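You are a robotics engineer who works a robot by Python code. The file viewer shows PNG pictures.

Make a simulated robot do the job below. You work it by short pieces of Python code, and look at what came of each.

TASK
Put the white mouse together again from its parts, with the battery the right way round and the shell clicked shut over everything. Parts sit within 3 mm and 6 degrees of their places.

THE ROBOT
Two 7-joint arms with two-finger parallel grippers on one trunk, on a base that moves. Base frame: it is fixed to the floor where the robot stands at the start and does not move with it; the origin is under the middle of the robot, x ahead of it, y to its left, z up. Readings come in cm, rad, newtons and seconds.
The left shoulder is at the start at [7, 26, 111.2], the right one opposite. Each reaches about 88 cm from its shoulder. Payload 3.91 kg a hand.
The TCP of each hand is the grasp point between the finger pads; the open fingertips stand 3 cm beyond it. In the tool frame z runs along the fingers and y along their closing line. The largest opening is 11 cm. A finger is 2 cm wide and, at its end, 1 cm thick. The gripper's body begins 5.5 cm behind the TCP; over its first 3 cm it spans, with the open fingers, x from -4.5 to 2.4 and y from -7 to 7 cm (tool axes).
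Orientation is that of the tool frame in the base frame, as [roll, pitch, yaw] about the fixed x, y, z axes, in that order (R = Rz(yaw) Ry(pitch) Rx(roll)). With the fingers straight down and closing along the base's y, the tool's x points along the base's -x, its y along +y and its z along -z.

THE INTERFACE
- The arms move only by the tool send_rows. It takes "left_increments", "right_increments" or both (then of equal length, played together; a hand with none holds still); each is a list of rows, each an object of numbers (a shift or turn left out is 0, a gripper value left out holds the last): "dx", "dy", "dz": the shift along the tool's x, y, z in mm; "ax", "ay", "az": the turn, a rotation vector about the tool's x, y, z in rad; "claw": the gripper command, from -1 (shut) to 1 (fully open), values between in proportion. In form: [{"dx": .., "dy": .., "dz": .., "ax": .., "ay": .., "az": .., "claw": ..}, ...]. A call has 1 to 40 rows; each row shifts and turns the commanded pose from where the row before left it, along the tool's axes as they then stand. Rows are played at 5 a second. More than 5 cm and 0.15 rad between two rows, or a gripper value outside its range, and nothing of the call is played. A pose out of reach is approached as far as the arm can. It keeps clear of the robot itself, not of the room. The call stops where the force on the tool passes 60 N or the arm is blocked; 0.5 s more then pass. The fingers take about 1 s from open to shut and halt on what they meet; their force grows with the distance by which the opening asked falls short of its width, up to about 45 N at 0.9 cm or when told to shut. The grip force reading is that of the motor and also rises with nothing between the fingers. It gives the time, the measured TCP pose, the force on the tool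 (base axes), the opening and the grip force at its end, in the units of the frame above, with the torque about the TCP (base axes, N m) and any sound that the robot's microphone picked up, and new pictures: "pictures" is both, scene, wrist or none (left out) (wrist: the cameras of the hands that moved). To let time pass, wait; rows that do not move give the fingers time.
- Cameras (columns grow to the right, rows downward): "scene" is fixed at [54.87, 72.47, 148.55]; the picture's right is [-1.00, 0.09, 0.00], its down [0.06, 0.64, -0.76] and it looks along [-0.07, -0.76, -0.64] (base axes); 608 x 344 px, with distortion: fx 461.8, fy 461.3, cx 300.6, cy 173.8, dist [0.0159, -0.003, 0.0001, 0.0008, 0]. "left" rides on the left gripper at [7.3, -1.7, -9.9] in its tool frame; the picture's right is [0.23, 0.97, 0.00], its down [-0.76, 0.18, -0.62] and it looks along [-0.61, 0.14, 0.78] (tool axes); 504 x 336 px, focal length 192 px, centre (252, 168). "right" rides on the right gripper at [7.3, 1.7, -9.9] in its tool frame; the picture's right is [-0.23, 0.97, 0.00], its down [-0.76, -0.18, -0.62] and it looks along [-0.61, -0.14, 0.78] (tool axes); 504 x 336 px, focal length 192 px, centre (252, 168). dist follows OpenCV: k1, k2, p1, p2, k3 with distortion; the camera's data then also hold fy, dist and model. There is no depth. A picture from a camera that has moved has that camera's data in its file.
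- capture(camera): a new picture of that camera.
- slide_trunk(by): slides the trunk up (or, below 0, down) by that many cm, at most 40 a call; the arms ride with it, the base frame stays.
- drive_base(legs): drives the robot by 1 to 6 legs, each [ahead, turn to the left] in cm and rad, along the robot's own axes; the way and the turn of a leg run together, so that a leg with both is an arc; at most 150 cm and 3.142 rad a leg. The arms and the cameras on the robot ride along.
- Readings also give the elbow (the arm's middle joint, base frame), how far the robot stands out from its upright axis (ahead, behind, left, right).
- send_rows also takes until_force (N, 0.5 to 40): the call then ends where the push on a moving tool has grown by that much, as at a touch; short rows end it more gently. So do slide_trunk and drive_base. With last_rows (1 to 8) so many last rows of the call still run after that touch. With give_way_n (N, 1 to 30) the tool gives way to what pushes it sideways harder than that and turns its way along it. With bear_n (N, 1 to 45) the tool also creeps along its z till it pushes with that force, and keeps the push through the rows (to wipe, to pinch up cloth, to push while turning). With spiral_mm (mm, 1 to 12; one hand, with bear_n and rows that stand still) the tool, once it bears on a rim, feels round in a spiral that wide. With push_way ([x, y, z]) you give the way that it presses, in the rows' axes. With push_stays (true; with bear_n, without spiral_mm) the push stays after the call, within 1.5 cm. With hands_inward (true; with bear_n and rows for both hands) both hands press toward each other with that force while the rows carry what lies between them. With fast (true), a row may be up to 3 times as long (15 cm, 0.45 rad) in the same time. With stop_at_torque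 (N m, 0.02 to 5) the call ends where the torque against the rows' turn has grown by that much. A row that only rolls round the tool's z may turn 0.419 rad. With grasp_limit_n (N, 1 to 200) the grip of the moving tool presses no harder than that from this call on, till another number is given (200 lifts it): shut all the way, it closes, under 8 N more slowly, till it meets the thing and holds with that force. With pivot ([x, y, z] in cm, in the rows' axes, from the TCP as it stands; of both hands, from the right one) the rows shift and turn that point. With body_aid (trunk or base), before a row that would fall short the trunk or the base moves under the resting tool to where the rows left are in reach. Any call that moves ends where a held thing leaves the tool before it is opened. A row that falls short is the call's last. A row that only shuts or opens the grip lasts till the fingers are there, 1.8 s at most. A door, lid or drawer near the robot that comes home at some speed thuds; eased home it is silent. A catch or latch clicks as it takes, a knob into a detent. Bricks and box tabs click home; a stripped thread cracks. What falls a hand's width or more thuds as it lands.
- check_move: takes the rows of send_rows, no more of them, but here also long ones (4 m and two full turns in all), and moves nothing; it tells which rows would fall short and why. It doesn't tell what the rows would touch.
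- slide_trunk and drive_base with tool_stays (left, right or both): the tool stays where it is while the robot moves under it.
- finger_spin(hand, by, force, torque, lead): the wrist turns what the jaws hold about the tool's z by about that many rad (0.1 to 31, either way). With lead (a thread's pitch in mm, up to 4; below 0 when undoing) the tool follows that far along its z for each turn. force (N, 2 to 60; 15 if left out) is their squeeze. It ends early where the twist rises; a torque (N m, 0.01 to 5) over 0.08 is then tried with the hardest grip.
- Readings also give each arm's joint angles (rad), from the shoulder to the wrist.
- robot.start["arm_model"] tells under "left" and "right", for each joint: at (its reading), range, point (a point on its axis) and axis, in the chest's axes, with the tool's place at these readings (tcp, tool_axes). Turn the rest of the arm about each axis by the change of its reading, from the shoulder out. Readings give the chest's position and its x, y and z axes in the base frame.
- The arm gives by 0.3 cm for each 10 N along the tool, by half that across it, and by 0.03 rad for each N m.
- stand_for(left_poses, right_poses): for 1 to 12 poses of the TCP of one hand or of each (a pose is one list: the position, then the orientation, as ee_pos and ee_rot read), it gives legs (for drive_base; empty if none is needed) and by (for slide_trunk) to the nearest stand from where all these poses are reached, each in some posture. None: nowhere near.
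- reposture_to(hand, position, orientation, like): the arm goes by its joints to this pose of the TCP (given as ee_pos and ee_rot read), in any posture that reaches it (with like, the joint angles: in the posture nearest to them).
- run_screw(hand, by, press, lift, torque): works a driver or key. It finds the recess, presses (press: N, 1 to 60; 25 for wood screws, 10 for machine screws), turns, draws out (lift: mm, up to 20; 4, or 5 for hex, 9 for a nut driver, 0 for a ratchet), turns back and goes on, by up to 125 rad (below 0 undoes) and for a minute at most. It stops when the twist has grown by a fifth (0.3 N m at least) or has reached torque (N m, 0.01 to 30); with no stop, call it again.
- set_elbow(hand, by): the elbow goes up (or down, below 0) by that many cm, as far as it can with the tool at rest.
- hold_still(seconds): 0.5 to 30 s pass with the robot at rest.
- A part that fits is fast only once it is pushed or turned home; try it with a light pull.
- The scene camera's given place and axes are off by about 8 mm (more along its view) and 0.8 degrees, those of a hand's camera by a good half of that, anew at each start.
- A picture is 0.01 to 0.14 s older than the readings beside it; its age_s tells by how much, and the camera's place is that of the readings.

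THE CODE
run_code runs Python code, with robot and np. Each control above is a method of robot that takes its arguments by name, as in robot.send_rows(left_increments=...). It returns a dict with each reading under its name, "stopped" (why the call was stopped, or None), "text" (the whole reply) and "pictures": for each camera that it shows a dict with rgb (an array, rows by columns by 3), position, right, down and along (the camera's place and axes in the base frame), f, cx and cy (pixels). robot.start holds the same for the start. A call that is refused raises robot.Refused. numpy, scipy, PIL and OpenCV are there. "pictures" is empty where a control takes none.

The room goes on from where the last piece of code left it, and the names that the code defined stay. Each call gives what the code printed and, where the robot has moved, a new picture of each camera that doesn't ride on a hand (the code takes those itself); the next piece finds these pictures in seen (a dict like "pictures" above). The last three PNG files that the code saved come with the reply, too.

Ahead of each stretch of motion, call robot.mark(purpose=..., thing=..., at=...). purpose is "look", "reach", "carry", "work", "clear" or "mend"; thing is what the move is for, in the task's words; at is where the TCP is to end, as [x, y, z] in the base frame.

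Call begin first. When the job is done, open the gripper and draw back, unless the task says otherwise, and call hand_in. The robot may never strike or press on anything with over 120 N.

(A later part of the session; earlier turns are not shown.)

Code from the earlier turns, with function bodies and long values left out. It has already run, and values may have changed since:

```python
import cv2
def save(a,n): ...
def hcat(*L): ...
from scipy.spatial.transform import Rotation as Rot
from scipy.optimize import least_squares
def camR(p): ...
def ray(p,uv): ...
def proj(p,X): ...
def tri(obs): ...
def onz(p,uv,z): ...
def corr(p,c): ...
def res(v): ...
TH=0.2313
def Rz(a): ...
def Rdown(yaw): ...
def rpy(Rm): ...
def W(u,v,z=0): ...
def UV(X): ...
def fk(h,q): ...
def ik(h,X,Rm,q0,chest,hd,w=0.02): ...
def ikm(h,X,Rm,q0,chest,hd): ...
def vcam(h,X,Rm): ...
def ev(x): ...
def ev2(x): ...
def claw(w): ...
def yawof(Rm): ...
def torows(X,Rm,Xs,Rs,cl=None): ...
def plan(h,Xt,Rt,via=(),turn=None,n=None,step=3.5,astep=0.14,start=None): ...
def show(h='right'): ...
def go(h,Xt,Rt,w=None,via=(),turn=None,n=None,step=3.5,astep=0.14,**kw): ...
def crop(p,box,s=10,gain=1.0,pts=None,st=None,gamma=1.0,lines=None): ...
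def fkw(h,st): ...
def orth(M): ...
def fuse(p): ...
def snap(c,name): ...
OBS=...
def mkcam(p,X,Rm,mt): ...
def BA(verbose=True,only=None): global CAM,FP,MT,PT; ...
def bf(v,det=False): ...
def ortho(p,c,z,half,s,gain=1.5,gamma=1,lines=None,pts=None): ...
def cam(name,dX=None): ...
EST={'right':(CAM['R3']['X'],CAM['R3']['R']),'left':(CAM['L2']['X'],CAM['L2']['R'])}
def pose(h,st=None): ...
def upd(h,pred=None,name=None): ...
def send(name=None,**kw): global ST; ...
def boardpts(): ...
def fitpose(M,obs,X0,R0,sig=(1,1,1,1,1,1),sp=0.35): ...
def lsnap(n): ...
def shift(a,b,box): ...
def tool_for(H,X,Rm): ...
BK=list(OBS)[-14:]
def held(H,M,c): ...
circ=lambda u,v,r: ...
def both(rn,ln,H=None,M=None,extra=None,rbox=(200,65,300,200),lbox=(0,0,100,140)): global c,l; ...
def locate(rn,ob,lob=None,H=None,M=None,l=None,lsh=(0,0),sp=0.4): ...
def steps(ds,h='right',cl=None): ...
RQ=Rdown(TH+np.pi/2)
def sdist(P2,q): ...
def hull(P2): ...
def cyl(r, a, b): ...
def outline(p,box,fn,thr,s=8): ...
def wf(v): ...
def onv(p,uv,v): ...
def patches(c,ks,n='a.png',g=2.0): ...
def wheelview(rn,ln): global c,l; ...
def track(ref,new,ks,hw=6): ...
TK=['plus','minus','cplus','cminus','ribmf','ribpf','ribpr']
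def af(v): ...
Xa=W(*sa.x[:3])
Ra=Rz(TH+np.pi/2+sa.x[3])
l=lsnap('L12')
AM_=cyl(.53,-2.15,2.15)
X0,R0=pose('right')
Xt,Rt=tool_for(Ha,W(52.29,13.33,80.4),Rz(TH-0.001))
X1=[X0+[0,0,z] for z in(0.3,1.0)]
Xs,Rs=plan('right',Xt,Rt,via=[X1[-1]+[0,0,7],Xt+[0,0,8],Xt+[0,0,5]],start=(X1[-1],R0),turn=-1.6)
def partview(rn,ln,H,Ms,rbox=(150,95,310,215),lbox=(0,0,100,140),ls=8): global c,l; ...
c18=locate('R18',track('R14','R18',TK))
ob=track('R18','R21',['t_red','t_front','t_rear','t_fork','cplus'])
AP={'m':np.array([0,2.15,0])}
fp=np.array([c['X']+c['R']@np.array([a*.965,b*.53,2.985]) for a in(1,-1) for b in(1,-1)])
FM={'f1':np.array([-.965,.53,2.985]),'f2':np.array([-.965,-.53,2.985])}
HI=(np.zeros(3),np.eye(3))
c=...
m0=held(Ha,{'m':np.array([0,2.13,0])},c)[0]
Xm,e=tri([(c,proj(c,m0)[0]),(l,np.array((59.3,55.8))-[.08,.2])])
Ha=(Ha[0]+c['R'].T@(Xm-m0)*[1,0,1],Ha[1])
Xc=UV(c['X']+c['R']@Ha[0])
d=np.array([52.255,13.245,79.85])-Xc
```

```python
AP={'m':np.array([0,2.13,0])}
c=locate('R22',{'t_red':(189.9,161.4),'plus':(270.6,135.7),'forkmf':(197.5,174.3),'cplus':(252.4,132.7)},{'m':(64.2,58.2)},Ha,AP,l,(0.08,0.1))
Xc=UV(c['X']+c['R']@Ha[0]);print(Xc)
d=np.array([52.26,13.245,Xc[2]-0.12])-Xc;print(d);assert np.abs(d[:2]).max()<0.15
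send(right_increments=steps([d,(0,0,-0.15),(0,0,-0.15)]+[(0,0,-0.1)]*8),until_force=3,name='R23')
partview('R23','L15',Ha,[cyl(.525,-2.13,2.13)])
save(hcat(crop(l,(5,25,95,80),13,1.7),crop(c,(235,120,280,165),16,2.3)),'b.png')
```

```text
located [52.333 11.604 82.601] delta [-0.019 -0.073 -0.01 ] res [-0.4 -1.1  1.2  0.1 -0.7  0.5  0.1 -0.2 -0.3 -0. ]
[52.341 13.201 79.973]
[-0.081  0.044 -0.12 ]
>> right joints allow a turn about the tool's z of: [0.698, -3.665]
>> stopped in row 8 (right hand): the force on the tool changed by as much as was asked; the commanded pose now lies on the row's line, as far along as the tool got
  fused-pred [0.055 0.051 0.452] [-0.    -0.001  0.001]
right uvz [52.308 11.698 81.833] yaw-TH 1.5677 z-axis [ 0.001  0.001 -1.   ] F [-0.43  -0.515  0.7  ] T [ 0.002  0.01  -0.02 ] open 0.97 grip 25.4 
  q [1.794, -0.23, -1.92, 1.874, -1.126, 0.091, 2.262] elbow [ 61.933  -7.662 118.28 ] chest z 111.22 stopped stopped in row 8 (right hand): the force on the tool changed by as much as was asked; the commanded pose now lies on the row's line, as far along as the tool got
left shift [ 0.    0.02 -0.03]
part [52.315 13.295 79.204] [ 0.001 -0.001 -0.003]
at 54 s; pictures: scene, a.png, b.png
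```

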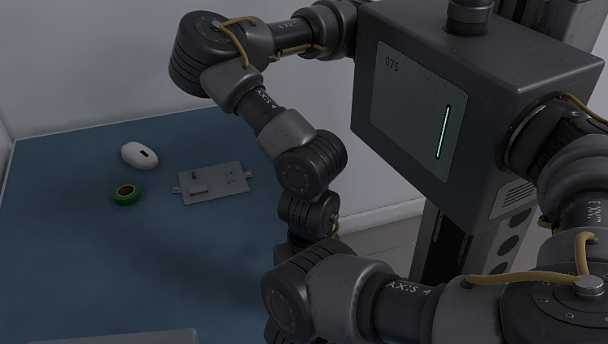

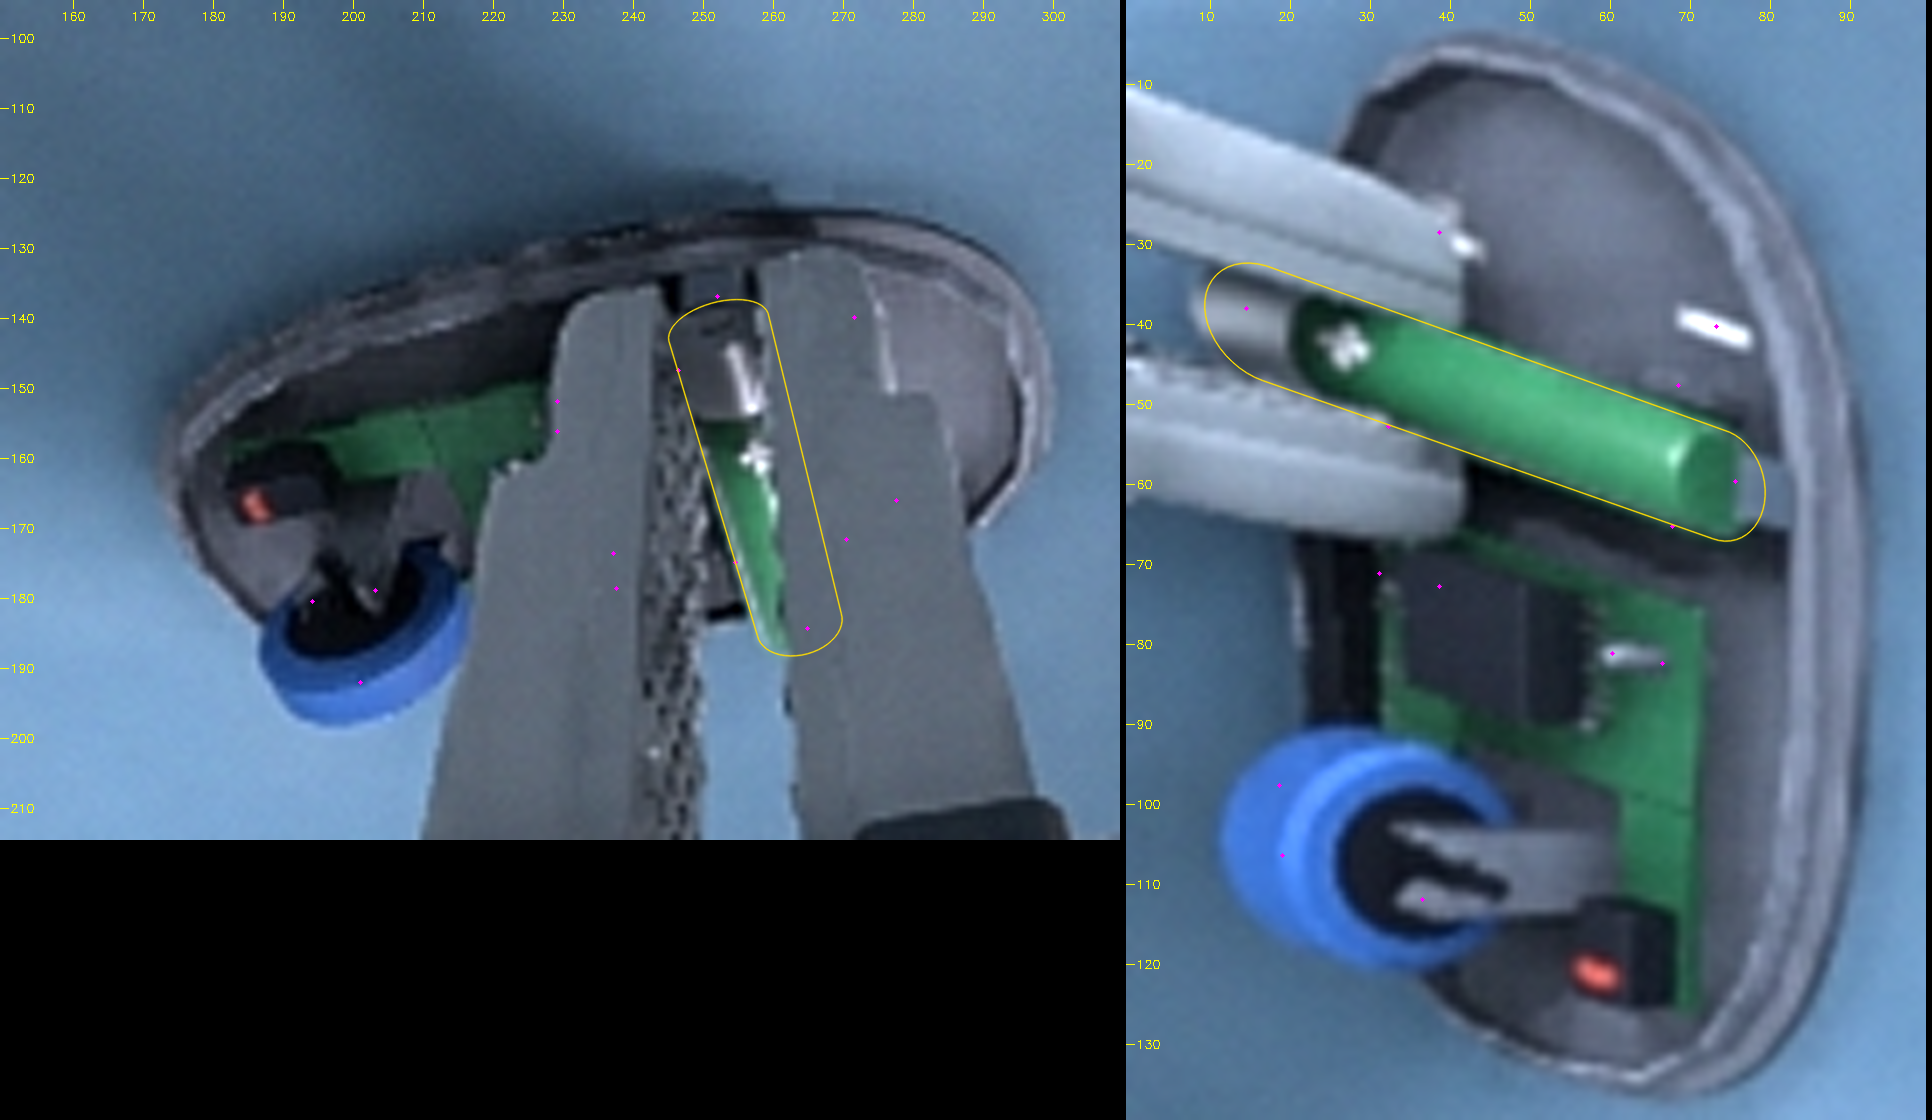

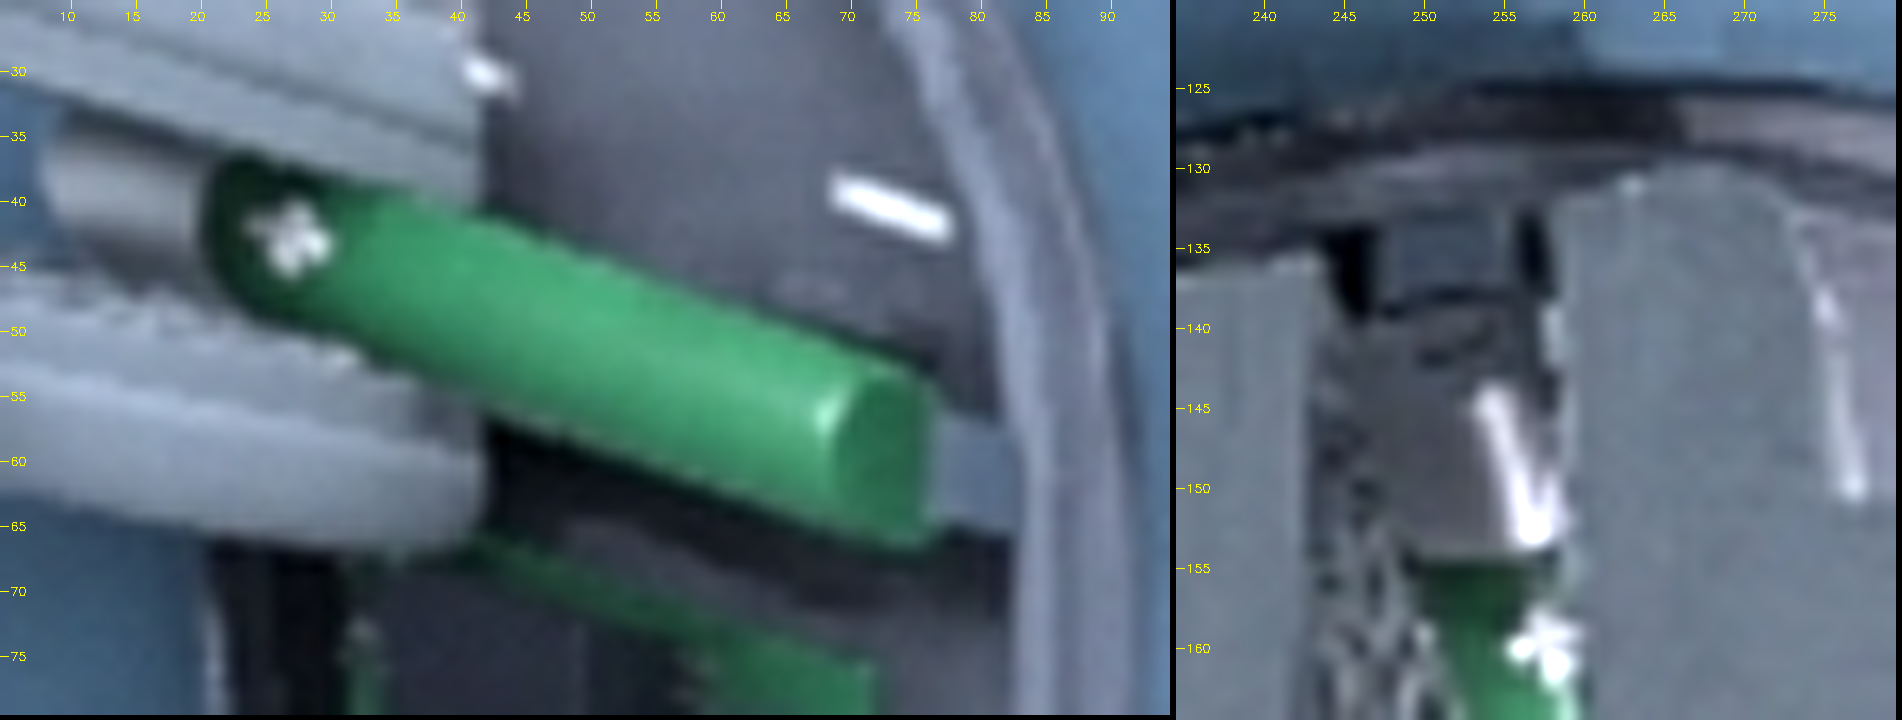

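```python
robot.mark(purpose="clear",thing="battery",at=list(map(float,pose('right')[0]+[0,0,1.6])))
send(right_increments=steps([(0,0,0.03),(0,0,0),(0,0,0),(0,0,0),(0,0,0.3),(0,0,0.7),(0,0,0.6)],cl=[claw(1.5)]*7),name='R24')
c=CAM['R24'];l=lsnap('L16')
m=W(52.26,13.245,78.82)+cyl(.525,-2.13,2.13)@Rz(TH).T;pts=np.array([PT[k] for k in BK])
save(hcat(crop(c,(170,95,310,205),8,2.0,pts=proj(c,pts),lines=[hull(proj(c,m))]),crop(l,(0,0,100,140),8,1.8,pts=proj(l,pts),lines=[hull(proj(l,m))])),'a.png')
save(hcat(crop(l,(5,25,95,80),13,1.7),crop(c,(235,115,280,180),14,2.3)),'b.png')
```

```text
>> right joints allow a turn about the tool's z of: [0.698, -3.84]
  fused-pred [-0.044 -0.087  0.041] [0.002 0.001 0.   ]
right uvz [52.264 11.611 83.504] yaw-TH 1.5678 z-axis [-0.     0.003 -1.   ] F [-0.235 -0.561 -0.5  ] T [0.036 0.022 0.   ] open 1.53 grip 0.1 
  q [1.824, -0.218, -1.888, 1.892, -1.14, 0.119, 2.272] elbow [ 61.735  -8.108 119.3  ] chest z 111.22 stopped None
left shift [ 0.    0.03 -0.02]
at 56 s; pictures: scene, a.png, b.png
```

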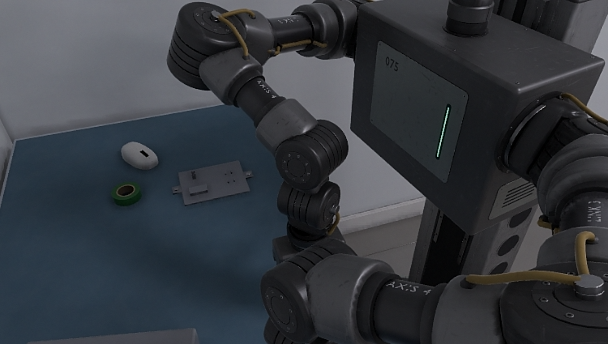

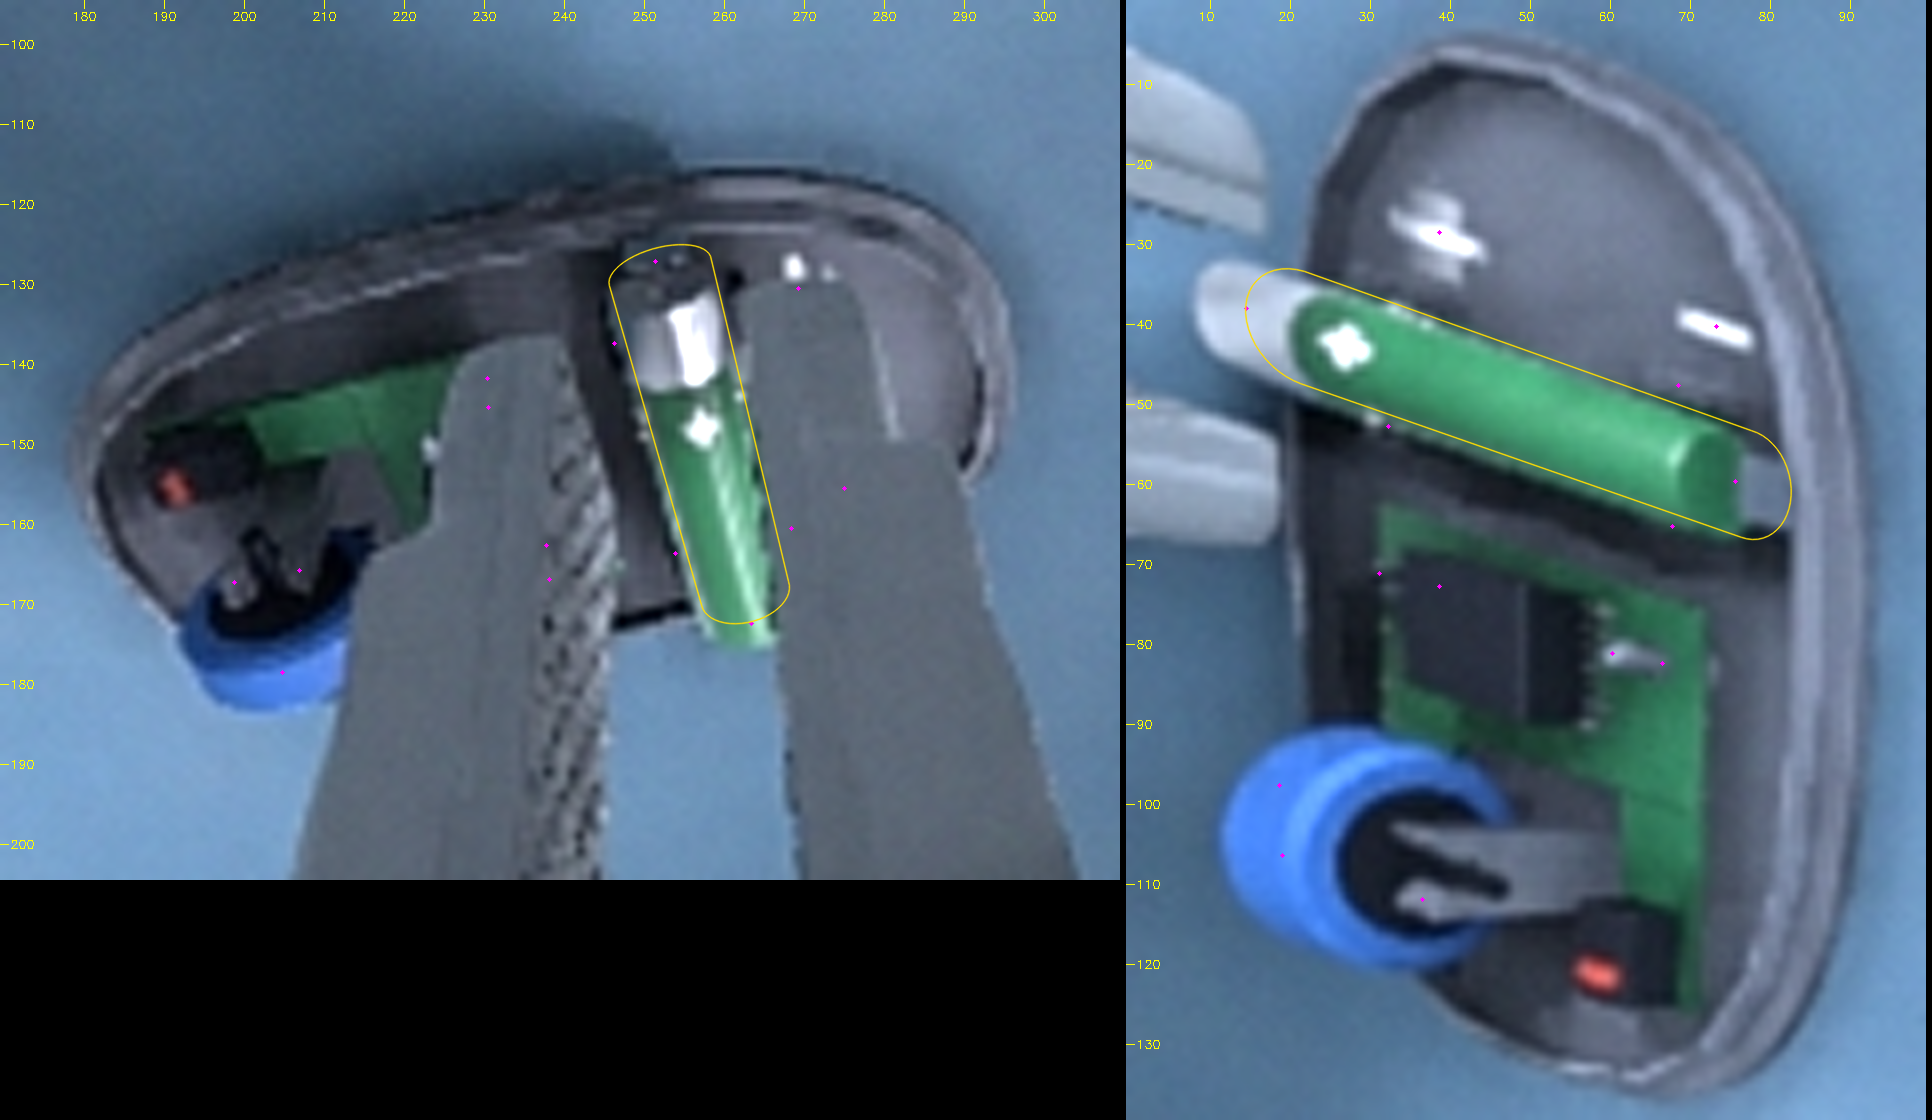

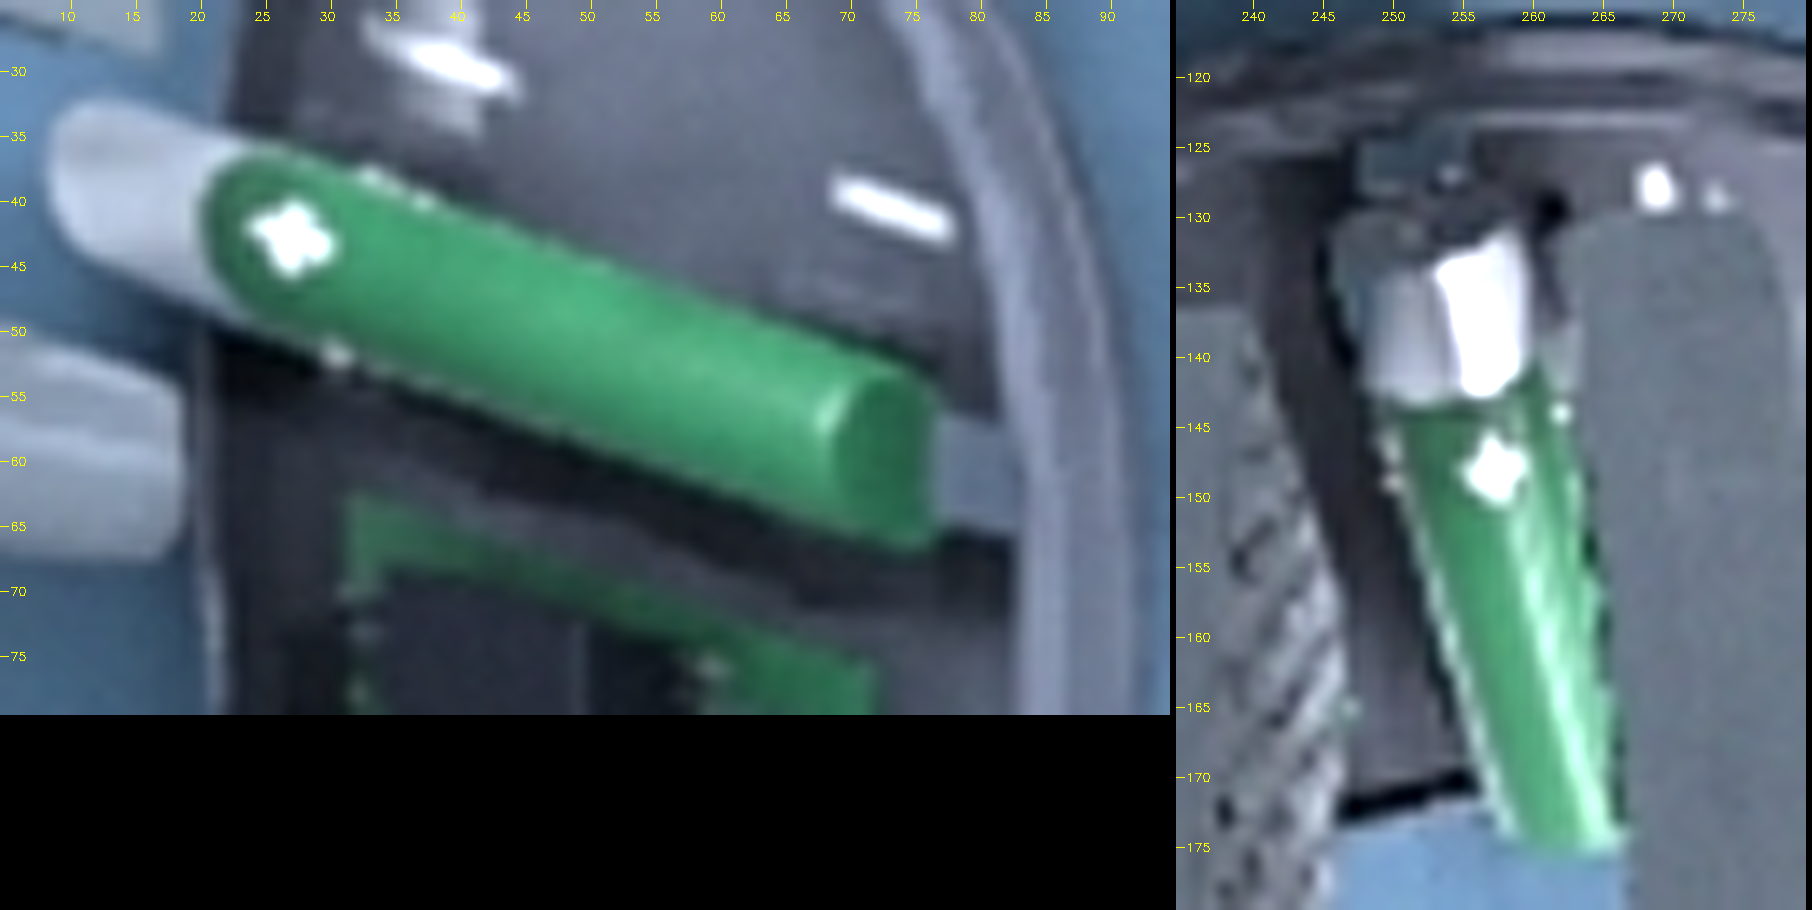

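```python
X0,R0=pose('right');Xt=W(52.27,13.2,82.95)
robot.mark(purpose="work",thing="battery",at=list(map(float,W(52.27,13.2,82.33))))
Xs,Rs=plan('right',Xt,R0,via=[Xt+[0,0,0.6]],step=0.6)
Xs+=[Xt-[0,0,0.1*i] for i in range(1,13)]
send(right_increments=torows(X0,R0,Xs,[R0]*len(Xs),[claw(0.05)]*len(Xs)),until_force=15,name='R25')
c=CAM['R25'];l=lsnap('L17')
save(hcat(crop(c,(170,85,310,195),8,2.0,pts=proj(c,pts),lines=[hull(proj(c,m))]),crop(l,(0,0,100,140),8,1.8,pts=proj(l,pts),lines=[hull(proj(l,m))])),'a.png')
```

```text
>> right joints allow a turn about the tool's z of: [0.698, -2.793]
>> heard: snap
  fused-pred [0.073 0.071 0.443] [-0.    -0.002 -0.001]
right uvz [52.343 13.271 82.193] yaw-TH 1.5667 z-axis [ 0.002  0.003 -1.   ] F [ 0.595 -0.962 13.8  ] T [-0.029  0.007  0.03 ] open 0.02 grip 0.1 
  q [1.796, -0.262, -1.906, 1.817, -1.138, 0.115, 2.243] elbow [ 61.161  -6.36  117.99 ] chest z 111.27 stopped None
left shift [-0.15 -0.11 -0.03]
at 60 s; pictures: scene, a.png
```

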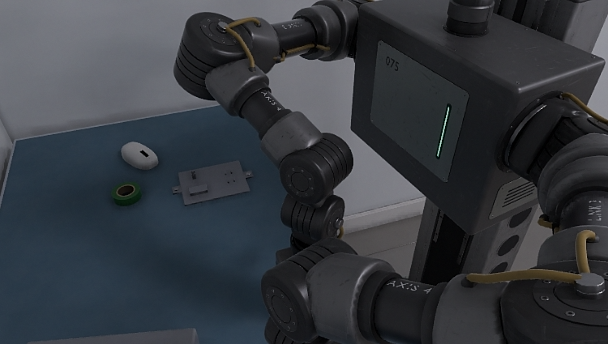

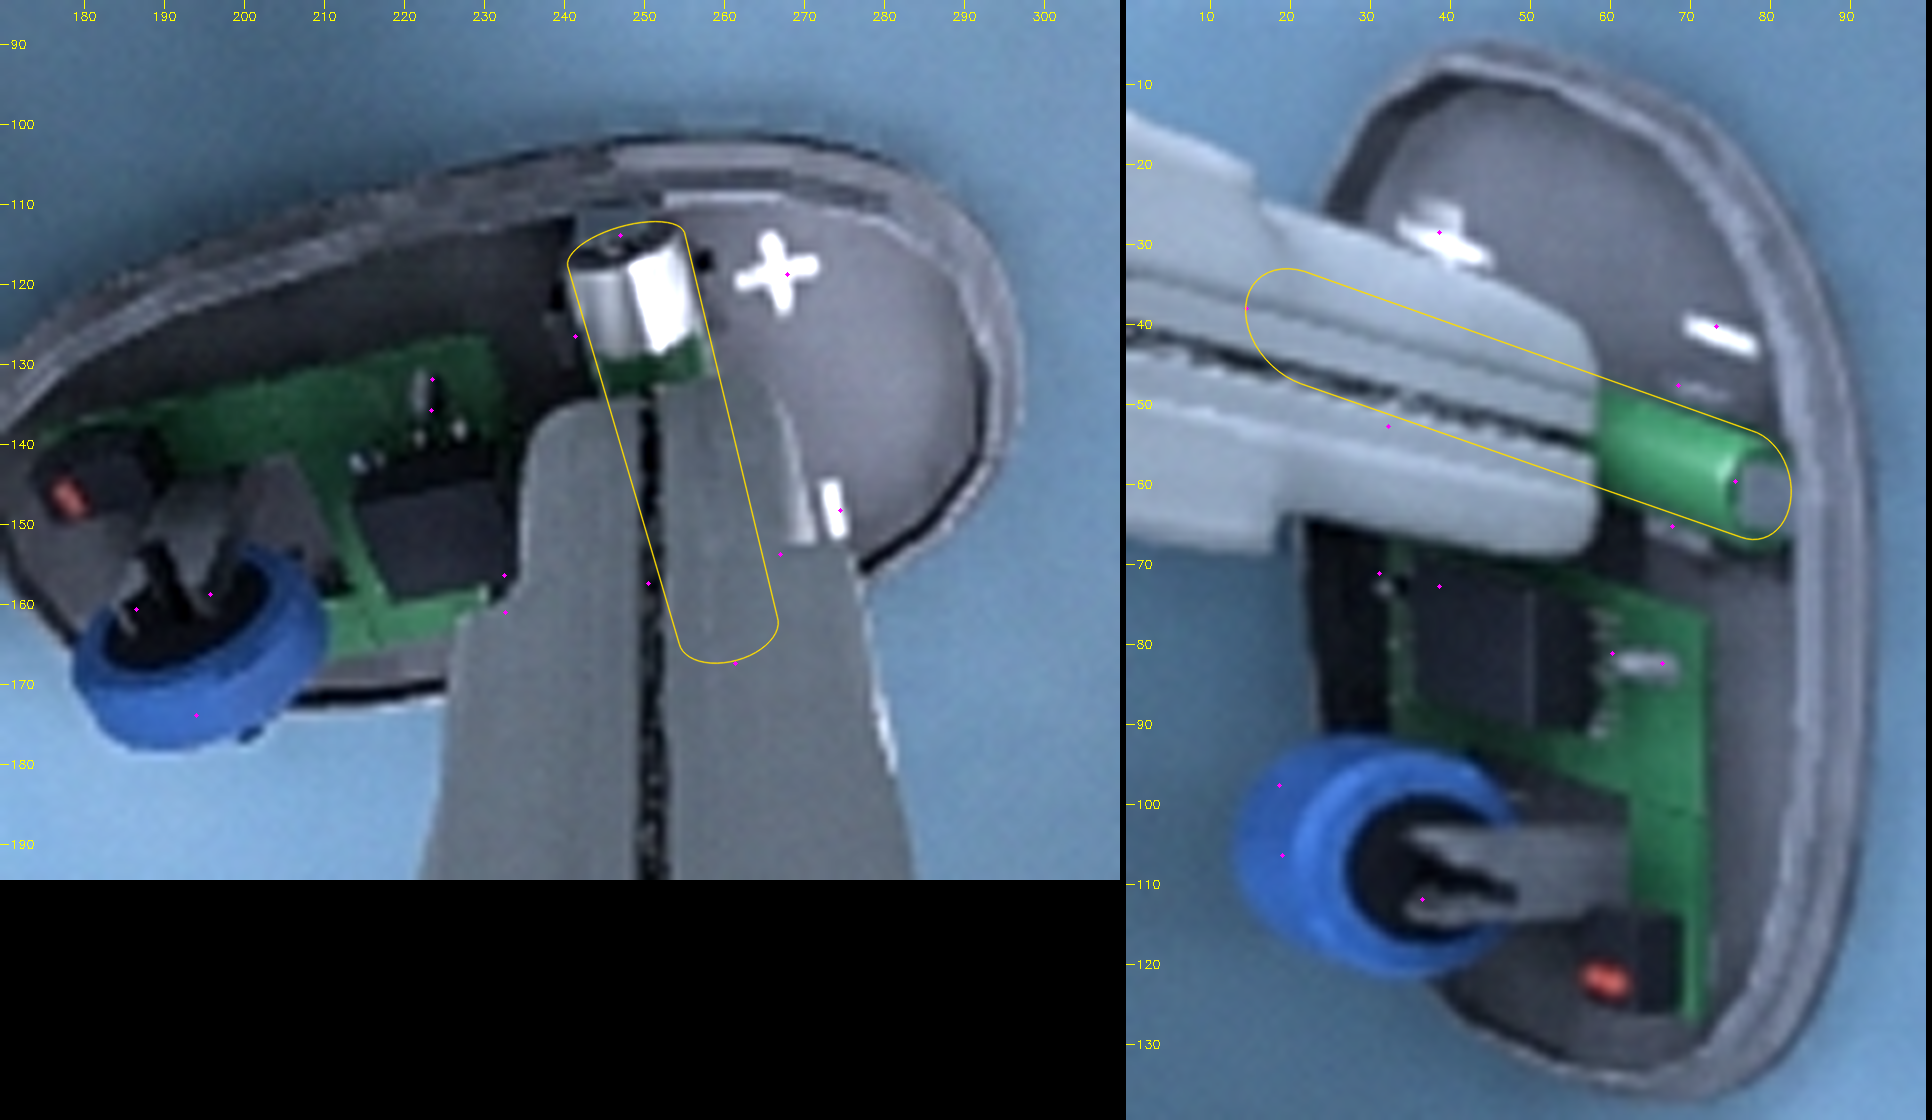

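```python
robot.mark(purpose="clear",thing="battery",at=list(map(float,pose('right')[0]+[0,0,3.4])))
send(right_increments=steps([(0,0,0.6),(0,-0.1,1.4),(0,-0.6,1.8)],cl=[claw(0.05),claw(0.05),claw(8)]),name='R26')
c=CAM['R26'];l=lsnap('L18')
save(hcat(crop(c,(170,75,310,185),8,2.0,pts=proj(c,pts),lines=[hull(proj(c,m))]),crop(l,(0,0,100,140),8,1.8,pts=proj(l,pts),lines=[hull(proj(l,m))])),'a.png')
save(np.vstack([hcat(crop(CAM['R2'],(388,100,472,164),11,1.3),crop(CAM['R1'],(88,150,172,214),11,1.3))]),'b.png')
save(hcat(crop(CAM['R11'],(0,0,135,80),7,1.3),crop(CAM['R13'],(0,0,135,90),7,1.3)),'c.png')
```

```text
>> right joints allow a turn about the tool's z of: [0.698, -3.665]
  fused-pred [ 0.02   0.072 -0.458] [-0.001 -0.     0.   ]
right uvz [52.362 12.642 85.535] yaw-TH 1.5669 z-axis [ 0.003  0.002 -1.   ] F [-0.132  0.75   0.   ] T [ 0.037 -0.019  0.   ] open 7.97 grip 0.0 
  q [1.854, -0.227, -1.845, 1.868, -1.169, 0.166, 2.265] elbow [ 61.568  -7.73  120.55 ] chest z 111.24 stopped None
left shift [-0.12  0.02 -0.05]
Traceback (most recent call last):
  File "code52", line 7, in <module>
    save(hcat(crop(CAM['R11'],(0,0,135,80),7,1.3),crop(CAM['R13'],(0,0,135,90),7,1.3)),'c.png')
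                                                       ~~~^^^^^^^
KeyError: 'R13'
at 61 s; pictures: scene, a.png, b.png
```

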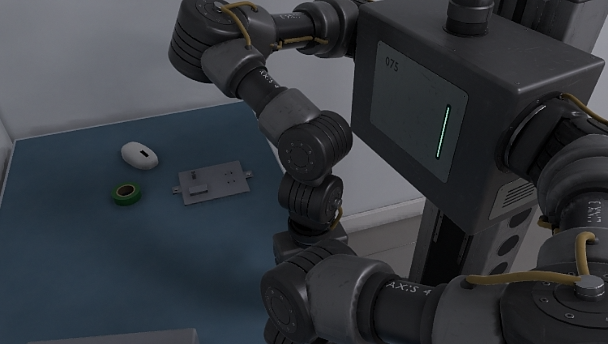

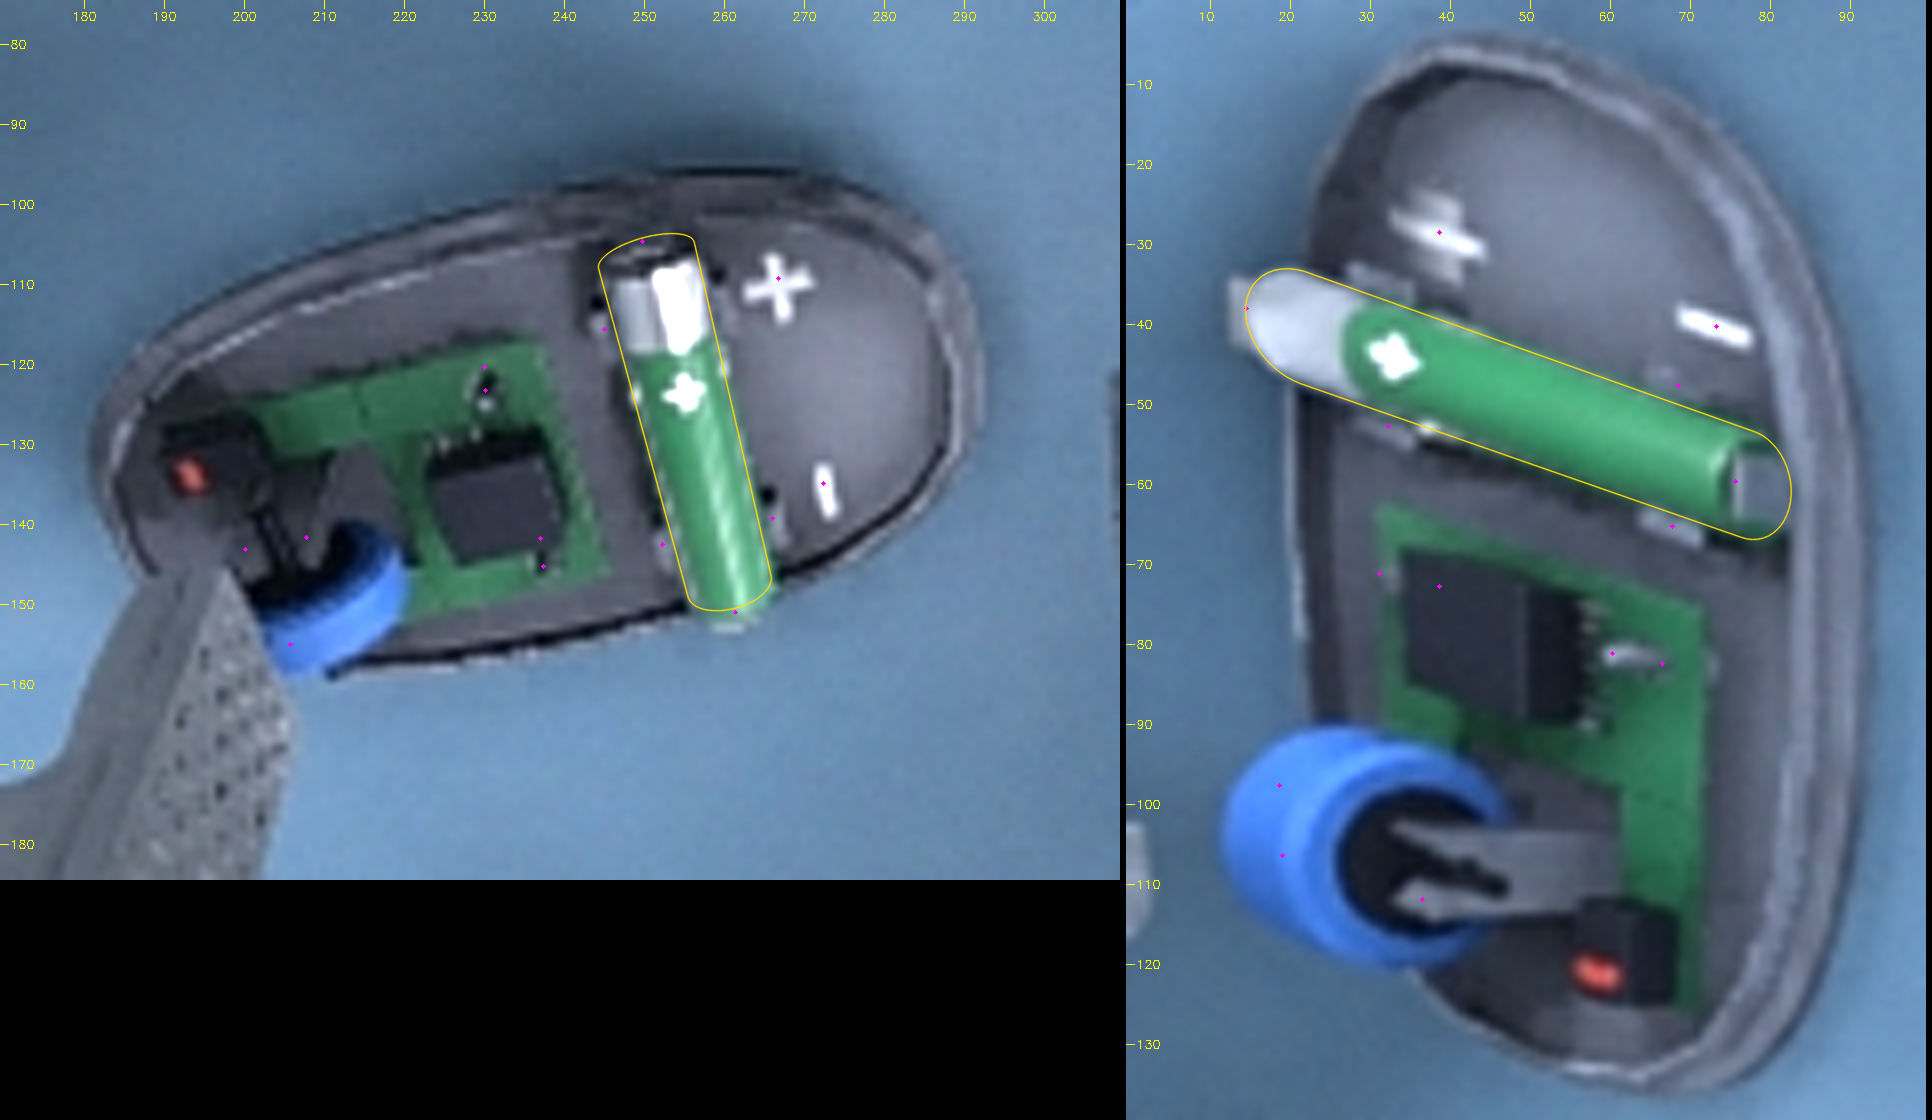

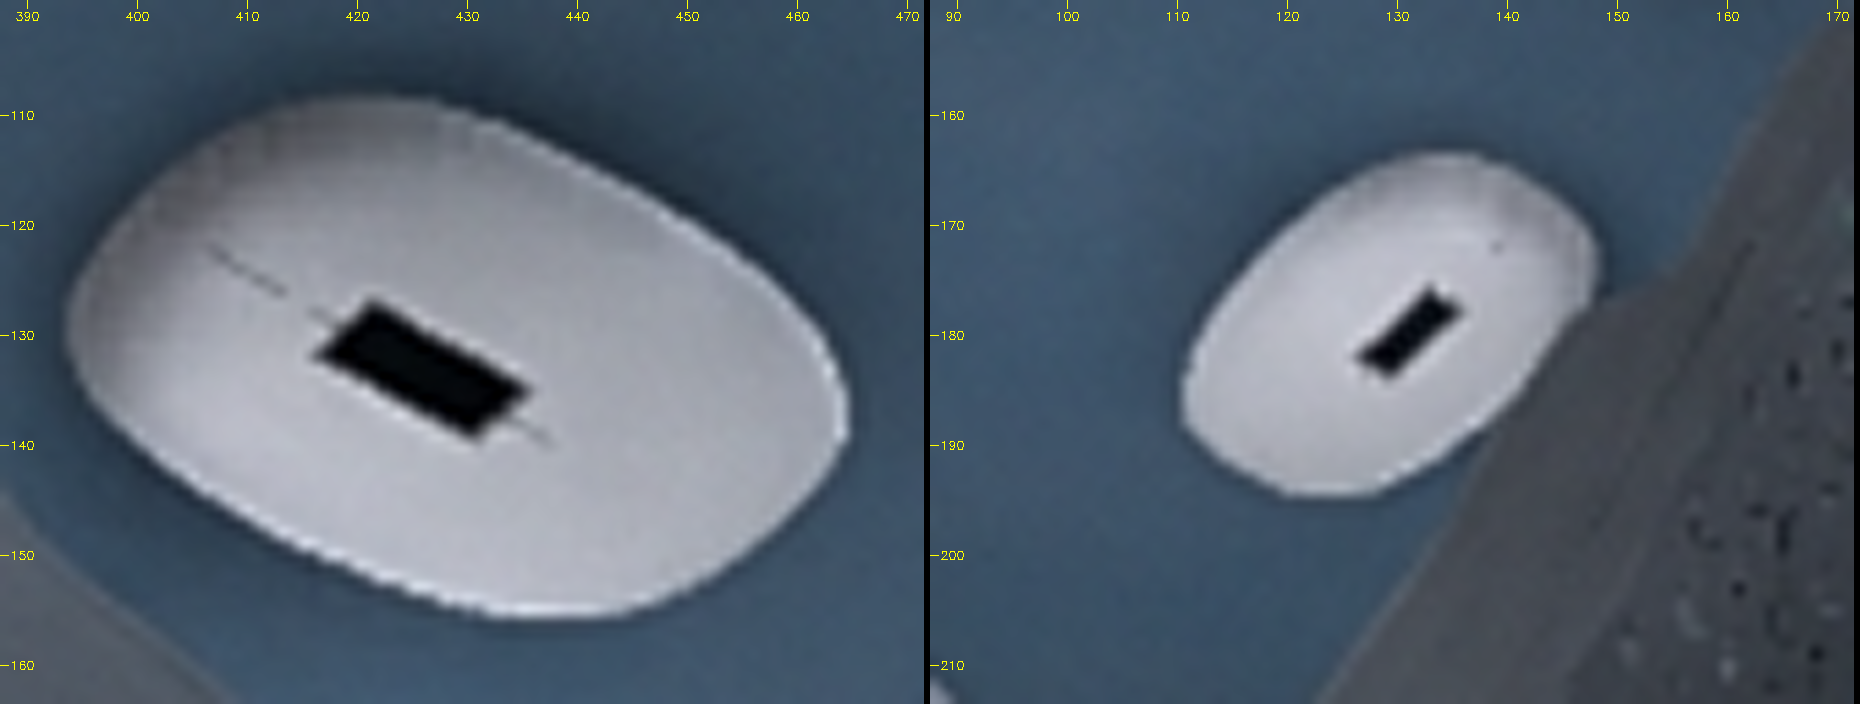

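```python
SO={'fA':{'R2':(421.3,126.5),'R1':(136,177.8),'R11':(71.8,41.5),'S0':(146.1,156.9)},'fB':{'R2':(415.9,132),'R1':(133,175.5),'R11':(74.8,28.5),'S0':(148.6,154.9)},
'rA':{'R2':(436,135),'R1':(129.3,184.1),'S0':(139.2,150.9)},'rB':{'R2':(430.7,139.6),'R1':(126,182),'S0':(142.1,149.2)},'seam':{'R2':(406.1,121.8),'R11':(110.5,51.8)}}
SP={}
for k,o in SO.items():
    SP[k],e=tri([(CAM[n],np.array(uv)) for n,uv in o.items()]);print(k,UV(SP[k]),e)
t72=np.linspace(0,2*np.pi,96,endpoint=False)
def sup(a,b,n,z=0): return np.c_[a*np.sign(np.cos(t72))*np.abs(np.cos(t72))**(2/n),b*np.sign(np.sin(t72))*np.abs(np.sin(t72))**(2/n),np.full(96,z)]
def edgepts(p,poly,fn,w=3,step=3):
    """sub-pixel edge near a closed outline: steepest fall of fn going outward"""
    im=fn(p['rgb'].astype(np.float32));sl=np.r_[0,np.cumsum(np.linalg.norm(np.diff(poly,axis=0),axis=1))];out=[];cen=poly.mean(0)
    at=lambda s_:np.array([np.interp(s_%sl[-1],sl,poly[:,j]) for j in(0,1)])
    for s_ in np.arange(0,sl[-1],step):
        q=at(s_);t=at(s_+1.5)-at(s_-1.5);t/=np.linalg.norm(t);n=np.array([t[1],-t[0]]);n*=np.sign(n@(q-cen))
        d=np.arange(-w,w+.01,.1);g=q+d[:,None,None]*n+np.array([-1,0,1.])[None,:,None]*t
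        if g.min()<0 or g[...,0].max()>503: continue
        v=cv2.remap(im,g[...,0].astype(np.float32),g[...,1].astype(np.float32),cv2.INTER_CUBIC).mean(1);dv=v[:-10]-v[10:];i=dv.argmax()
        if 0<i<len(dv)-1: out.append(np.r_[q+d[i+5]*n,dv[i]])
    return np.array(out)
grey=lambda a:a[...,0]/(a[...,2]+10)
def basem(v): return W(v[0],v[1],0)+np.r_[sup(v[3],v[4],v[5],78.03),sup(v[3],v[4],v[5],78.28),sup(v[3]-.3,v[4]-.3,v[5],78.58)]@Rz(TH+v[2]).T
v0=np.array([54.27,13.2,0,5.25,2.8,2.6]);BE={}
for k in ['L2','R6','R10','R14','R1']:
    e=edgepts(CAM[k],hull(proj(CAM[k],basem(v0))),grey);BE[k]=e[e[:,2]>0.5*np.median(e[:,2]),:2]
sB=least_squares(lambda v:np.concatenate([sdist(proj(CAM[k],basem(v)),q)/.4 for k,q in BE.items()]),v0,loss='soft_l1');print(sB.x,np.median(np.abs(sB.fun)))
def shellm(v,sh):
    a,b,n,h,m_,k=sh;o=[]
    for ph in np.linspace(0,np.pi/2*.98,14):
        r_=np.cos(ph)**(2/m_);q=sup(a*r_,b*r_,n)[::2];q[:,2]=h*np.sin(ph)**(2/m_)*(1-k*q[:,0]/a);o.append(q)
    return W(v[0],v[1],78.02)+np.concatenate(o)@Rz(TH+v[2]).T
from scipy.spatial import ConvexHull
SE={k:outline(CAM[k],b,lambda a:a[...,0],t) for k,b,t in [('R2',(388,100,472,164),70),('S0',(112,132,168,178),62),('L0',(8,145,57,186),95)]}
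x0=np.r_[78.2,-40.9,2.06,sB.x[3:6],2.9,2.8,0.1]
sS=least_squares(lambda v:np.concatenate([sdist(proj(CAM[k],shellm(v,v[3:])),q)/.4 for k,q in SE.items()]+[(v[3:6]-sB.x[3:6])/.1]),x0,loss='soft_l1');print(sS.x,np.median(np.abs(sS.fun)))
for k in SP: print(k,(SP[k]-W(sS.x[0],sS.x[1],78.02))@Rz(TH+sS.x[2]))
save(hcat(*[crop(CAM[k],b,7,1.4,lines=[hull(proj(CAM[k],shellm(sS.x,sS.x[3:])))]) for k,b in [('R2',(388,100,472,164)),('R1',(100,150,160,214)),('R11',(0,0,135,80))]]),'a.png')
save(hcat(*[crop(CAM[k],b,6,1.7,lines=[hull(proj(CAM[k],basem(sB.x)))]) for k,b in [('L2',(0,0,100,145)),('R6',(130,60,230,180)),('R10',(205,60,300,180))]]),'b.png')
```

```text
fA [ 76.718 -37.839  80.389] [[0.2, 0.2], [0.4, -0.3], [0.0, -0.2], [-0.2, -0.3]]
fB [ 76.017 -38.361  80.39 ] [[0.4, -0.3], [0.0, -0.1], [-0.0, -0.4], [0.1, -0.1]]
rA [ 78.047 -39.84   81.079] [[0.0, -0.1], [0.1, -0.2], [-0.1, -0.2]]
rB [ 77.331 -40.305  81.089] [[-0.1, 0.0], [0.2, -0.1], [-0.1, -0.2]]
seam [ 75.493 -36.815  79.198] [[0.1, -0.0], [0.1, -0.0]]
[54.236 13.191  0.006  5.319  2.795  2.574] 1.2393348350388322
[ 78.411 -41.169   2.171   5.341   2.924   2.542   2.426   4.655   0.269] 0.3665207194167319
fA [ 3.704 -0.485  2.369]
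fB [3.67  0.388 2.37 ]
rA [ 1.302 -0.451  3.059]
rB [1.323 0.403 3.069]
seam [ 5.241 -0.053  1.178]
at 61 s; pictures: a.png, b.png
```

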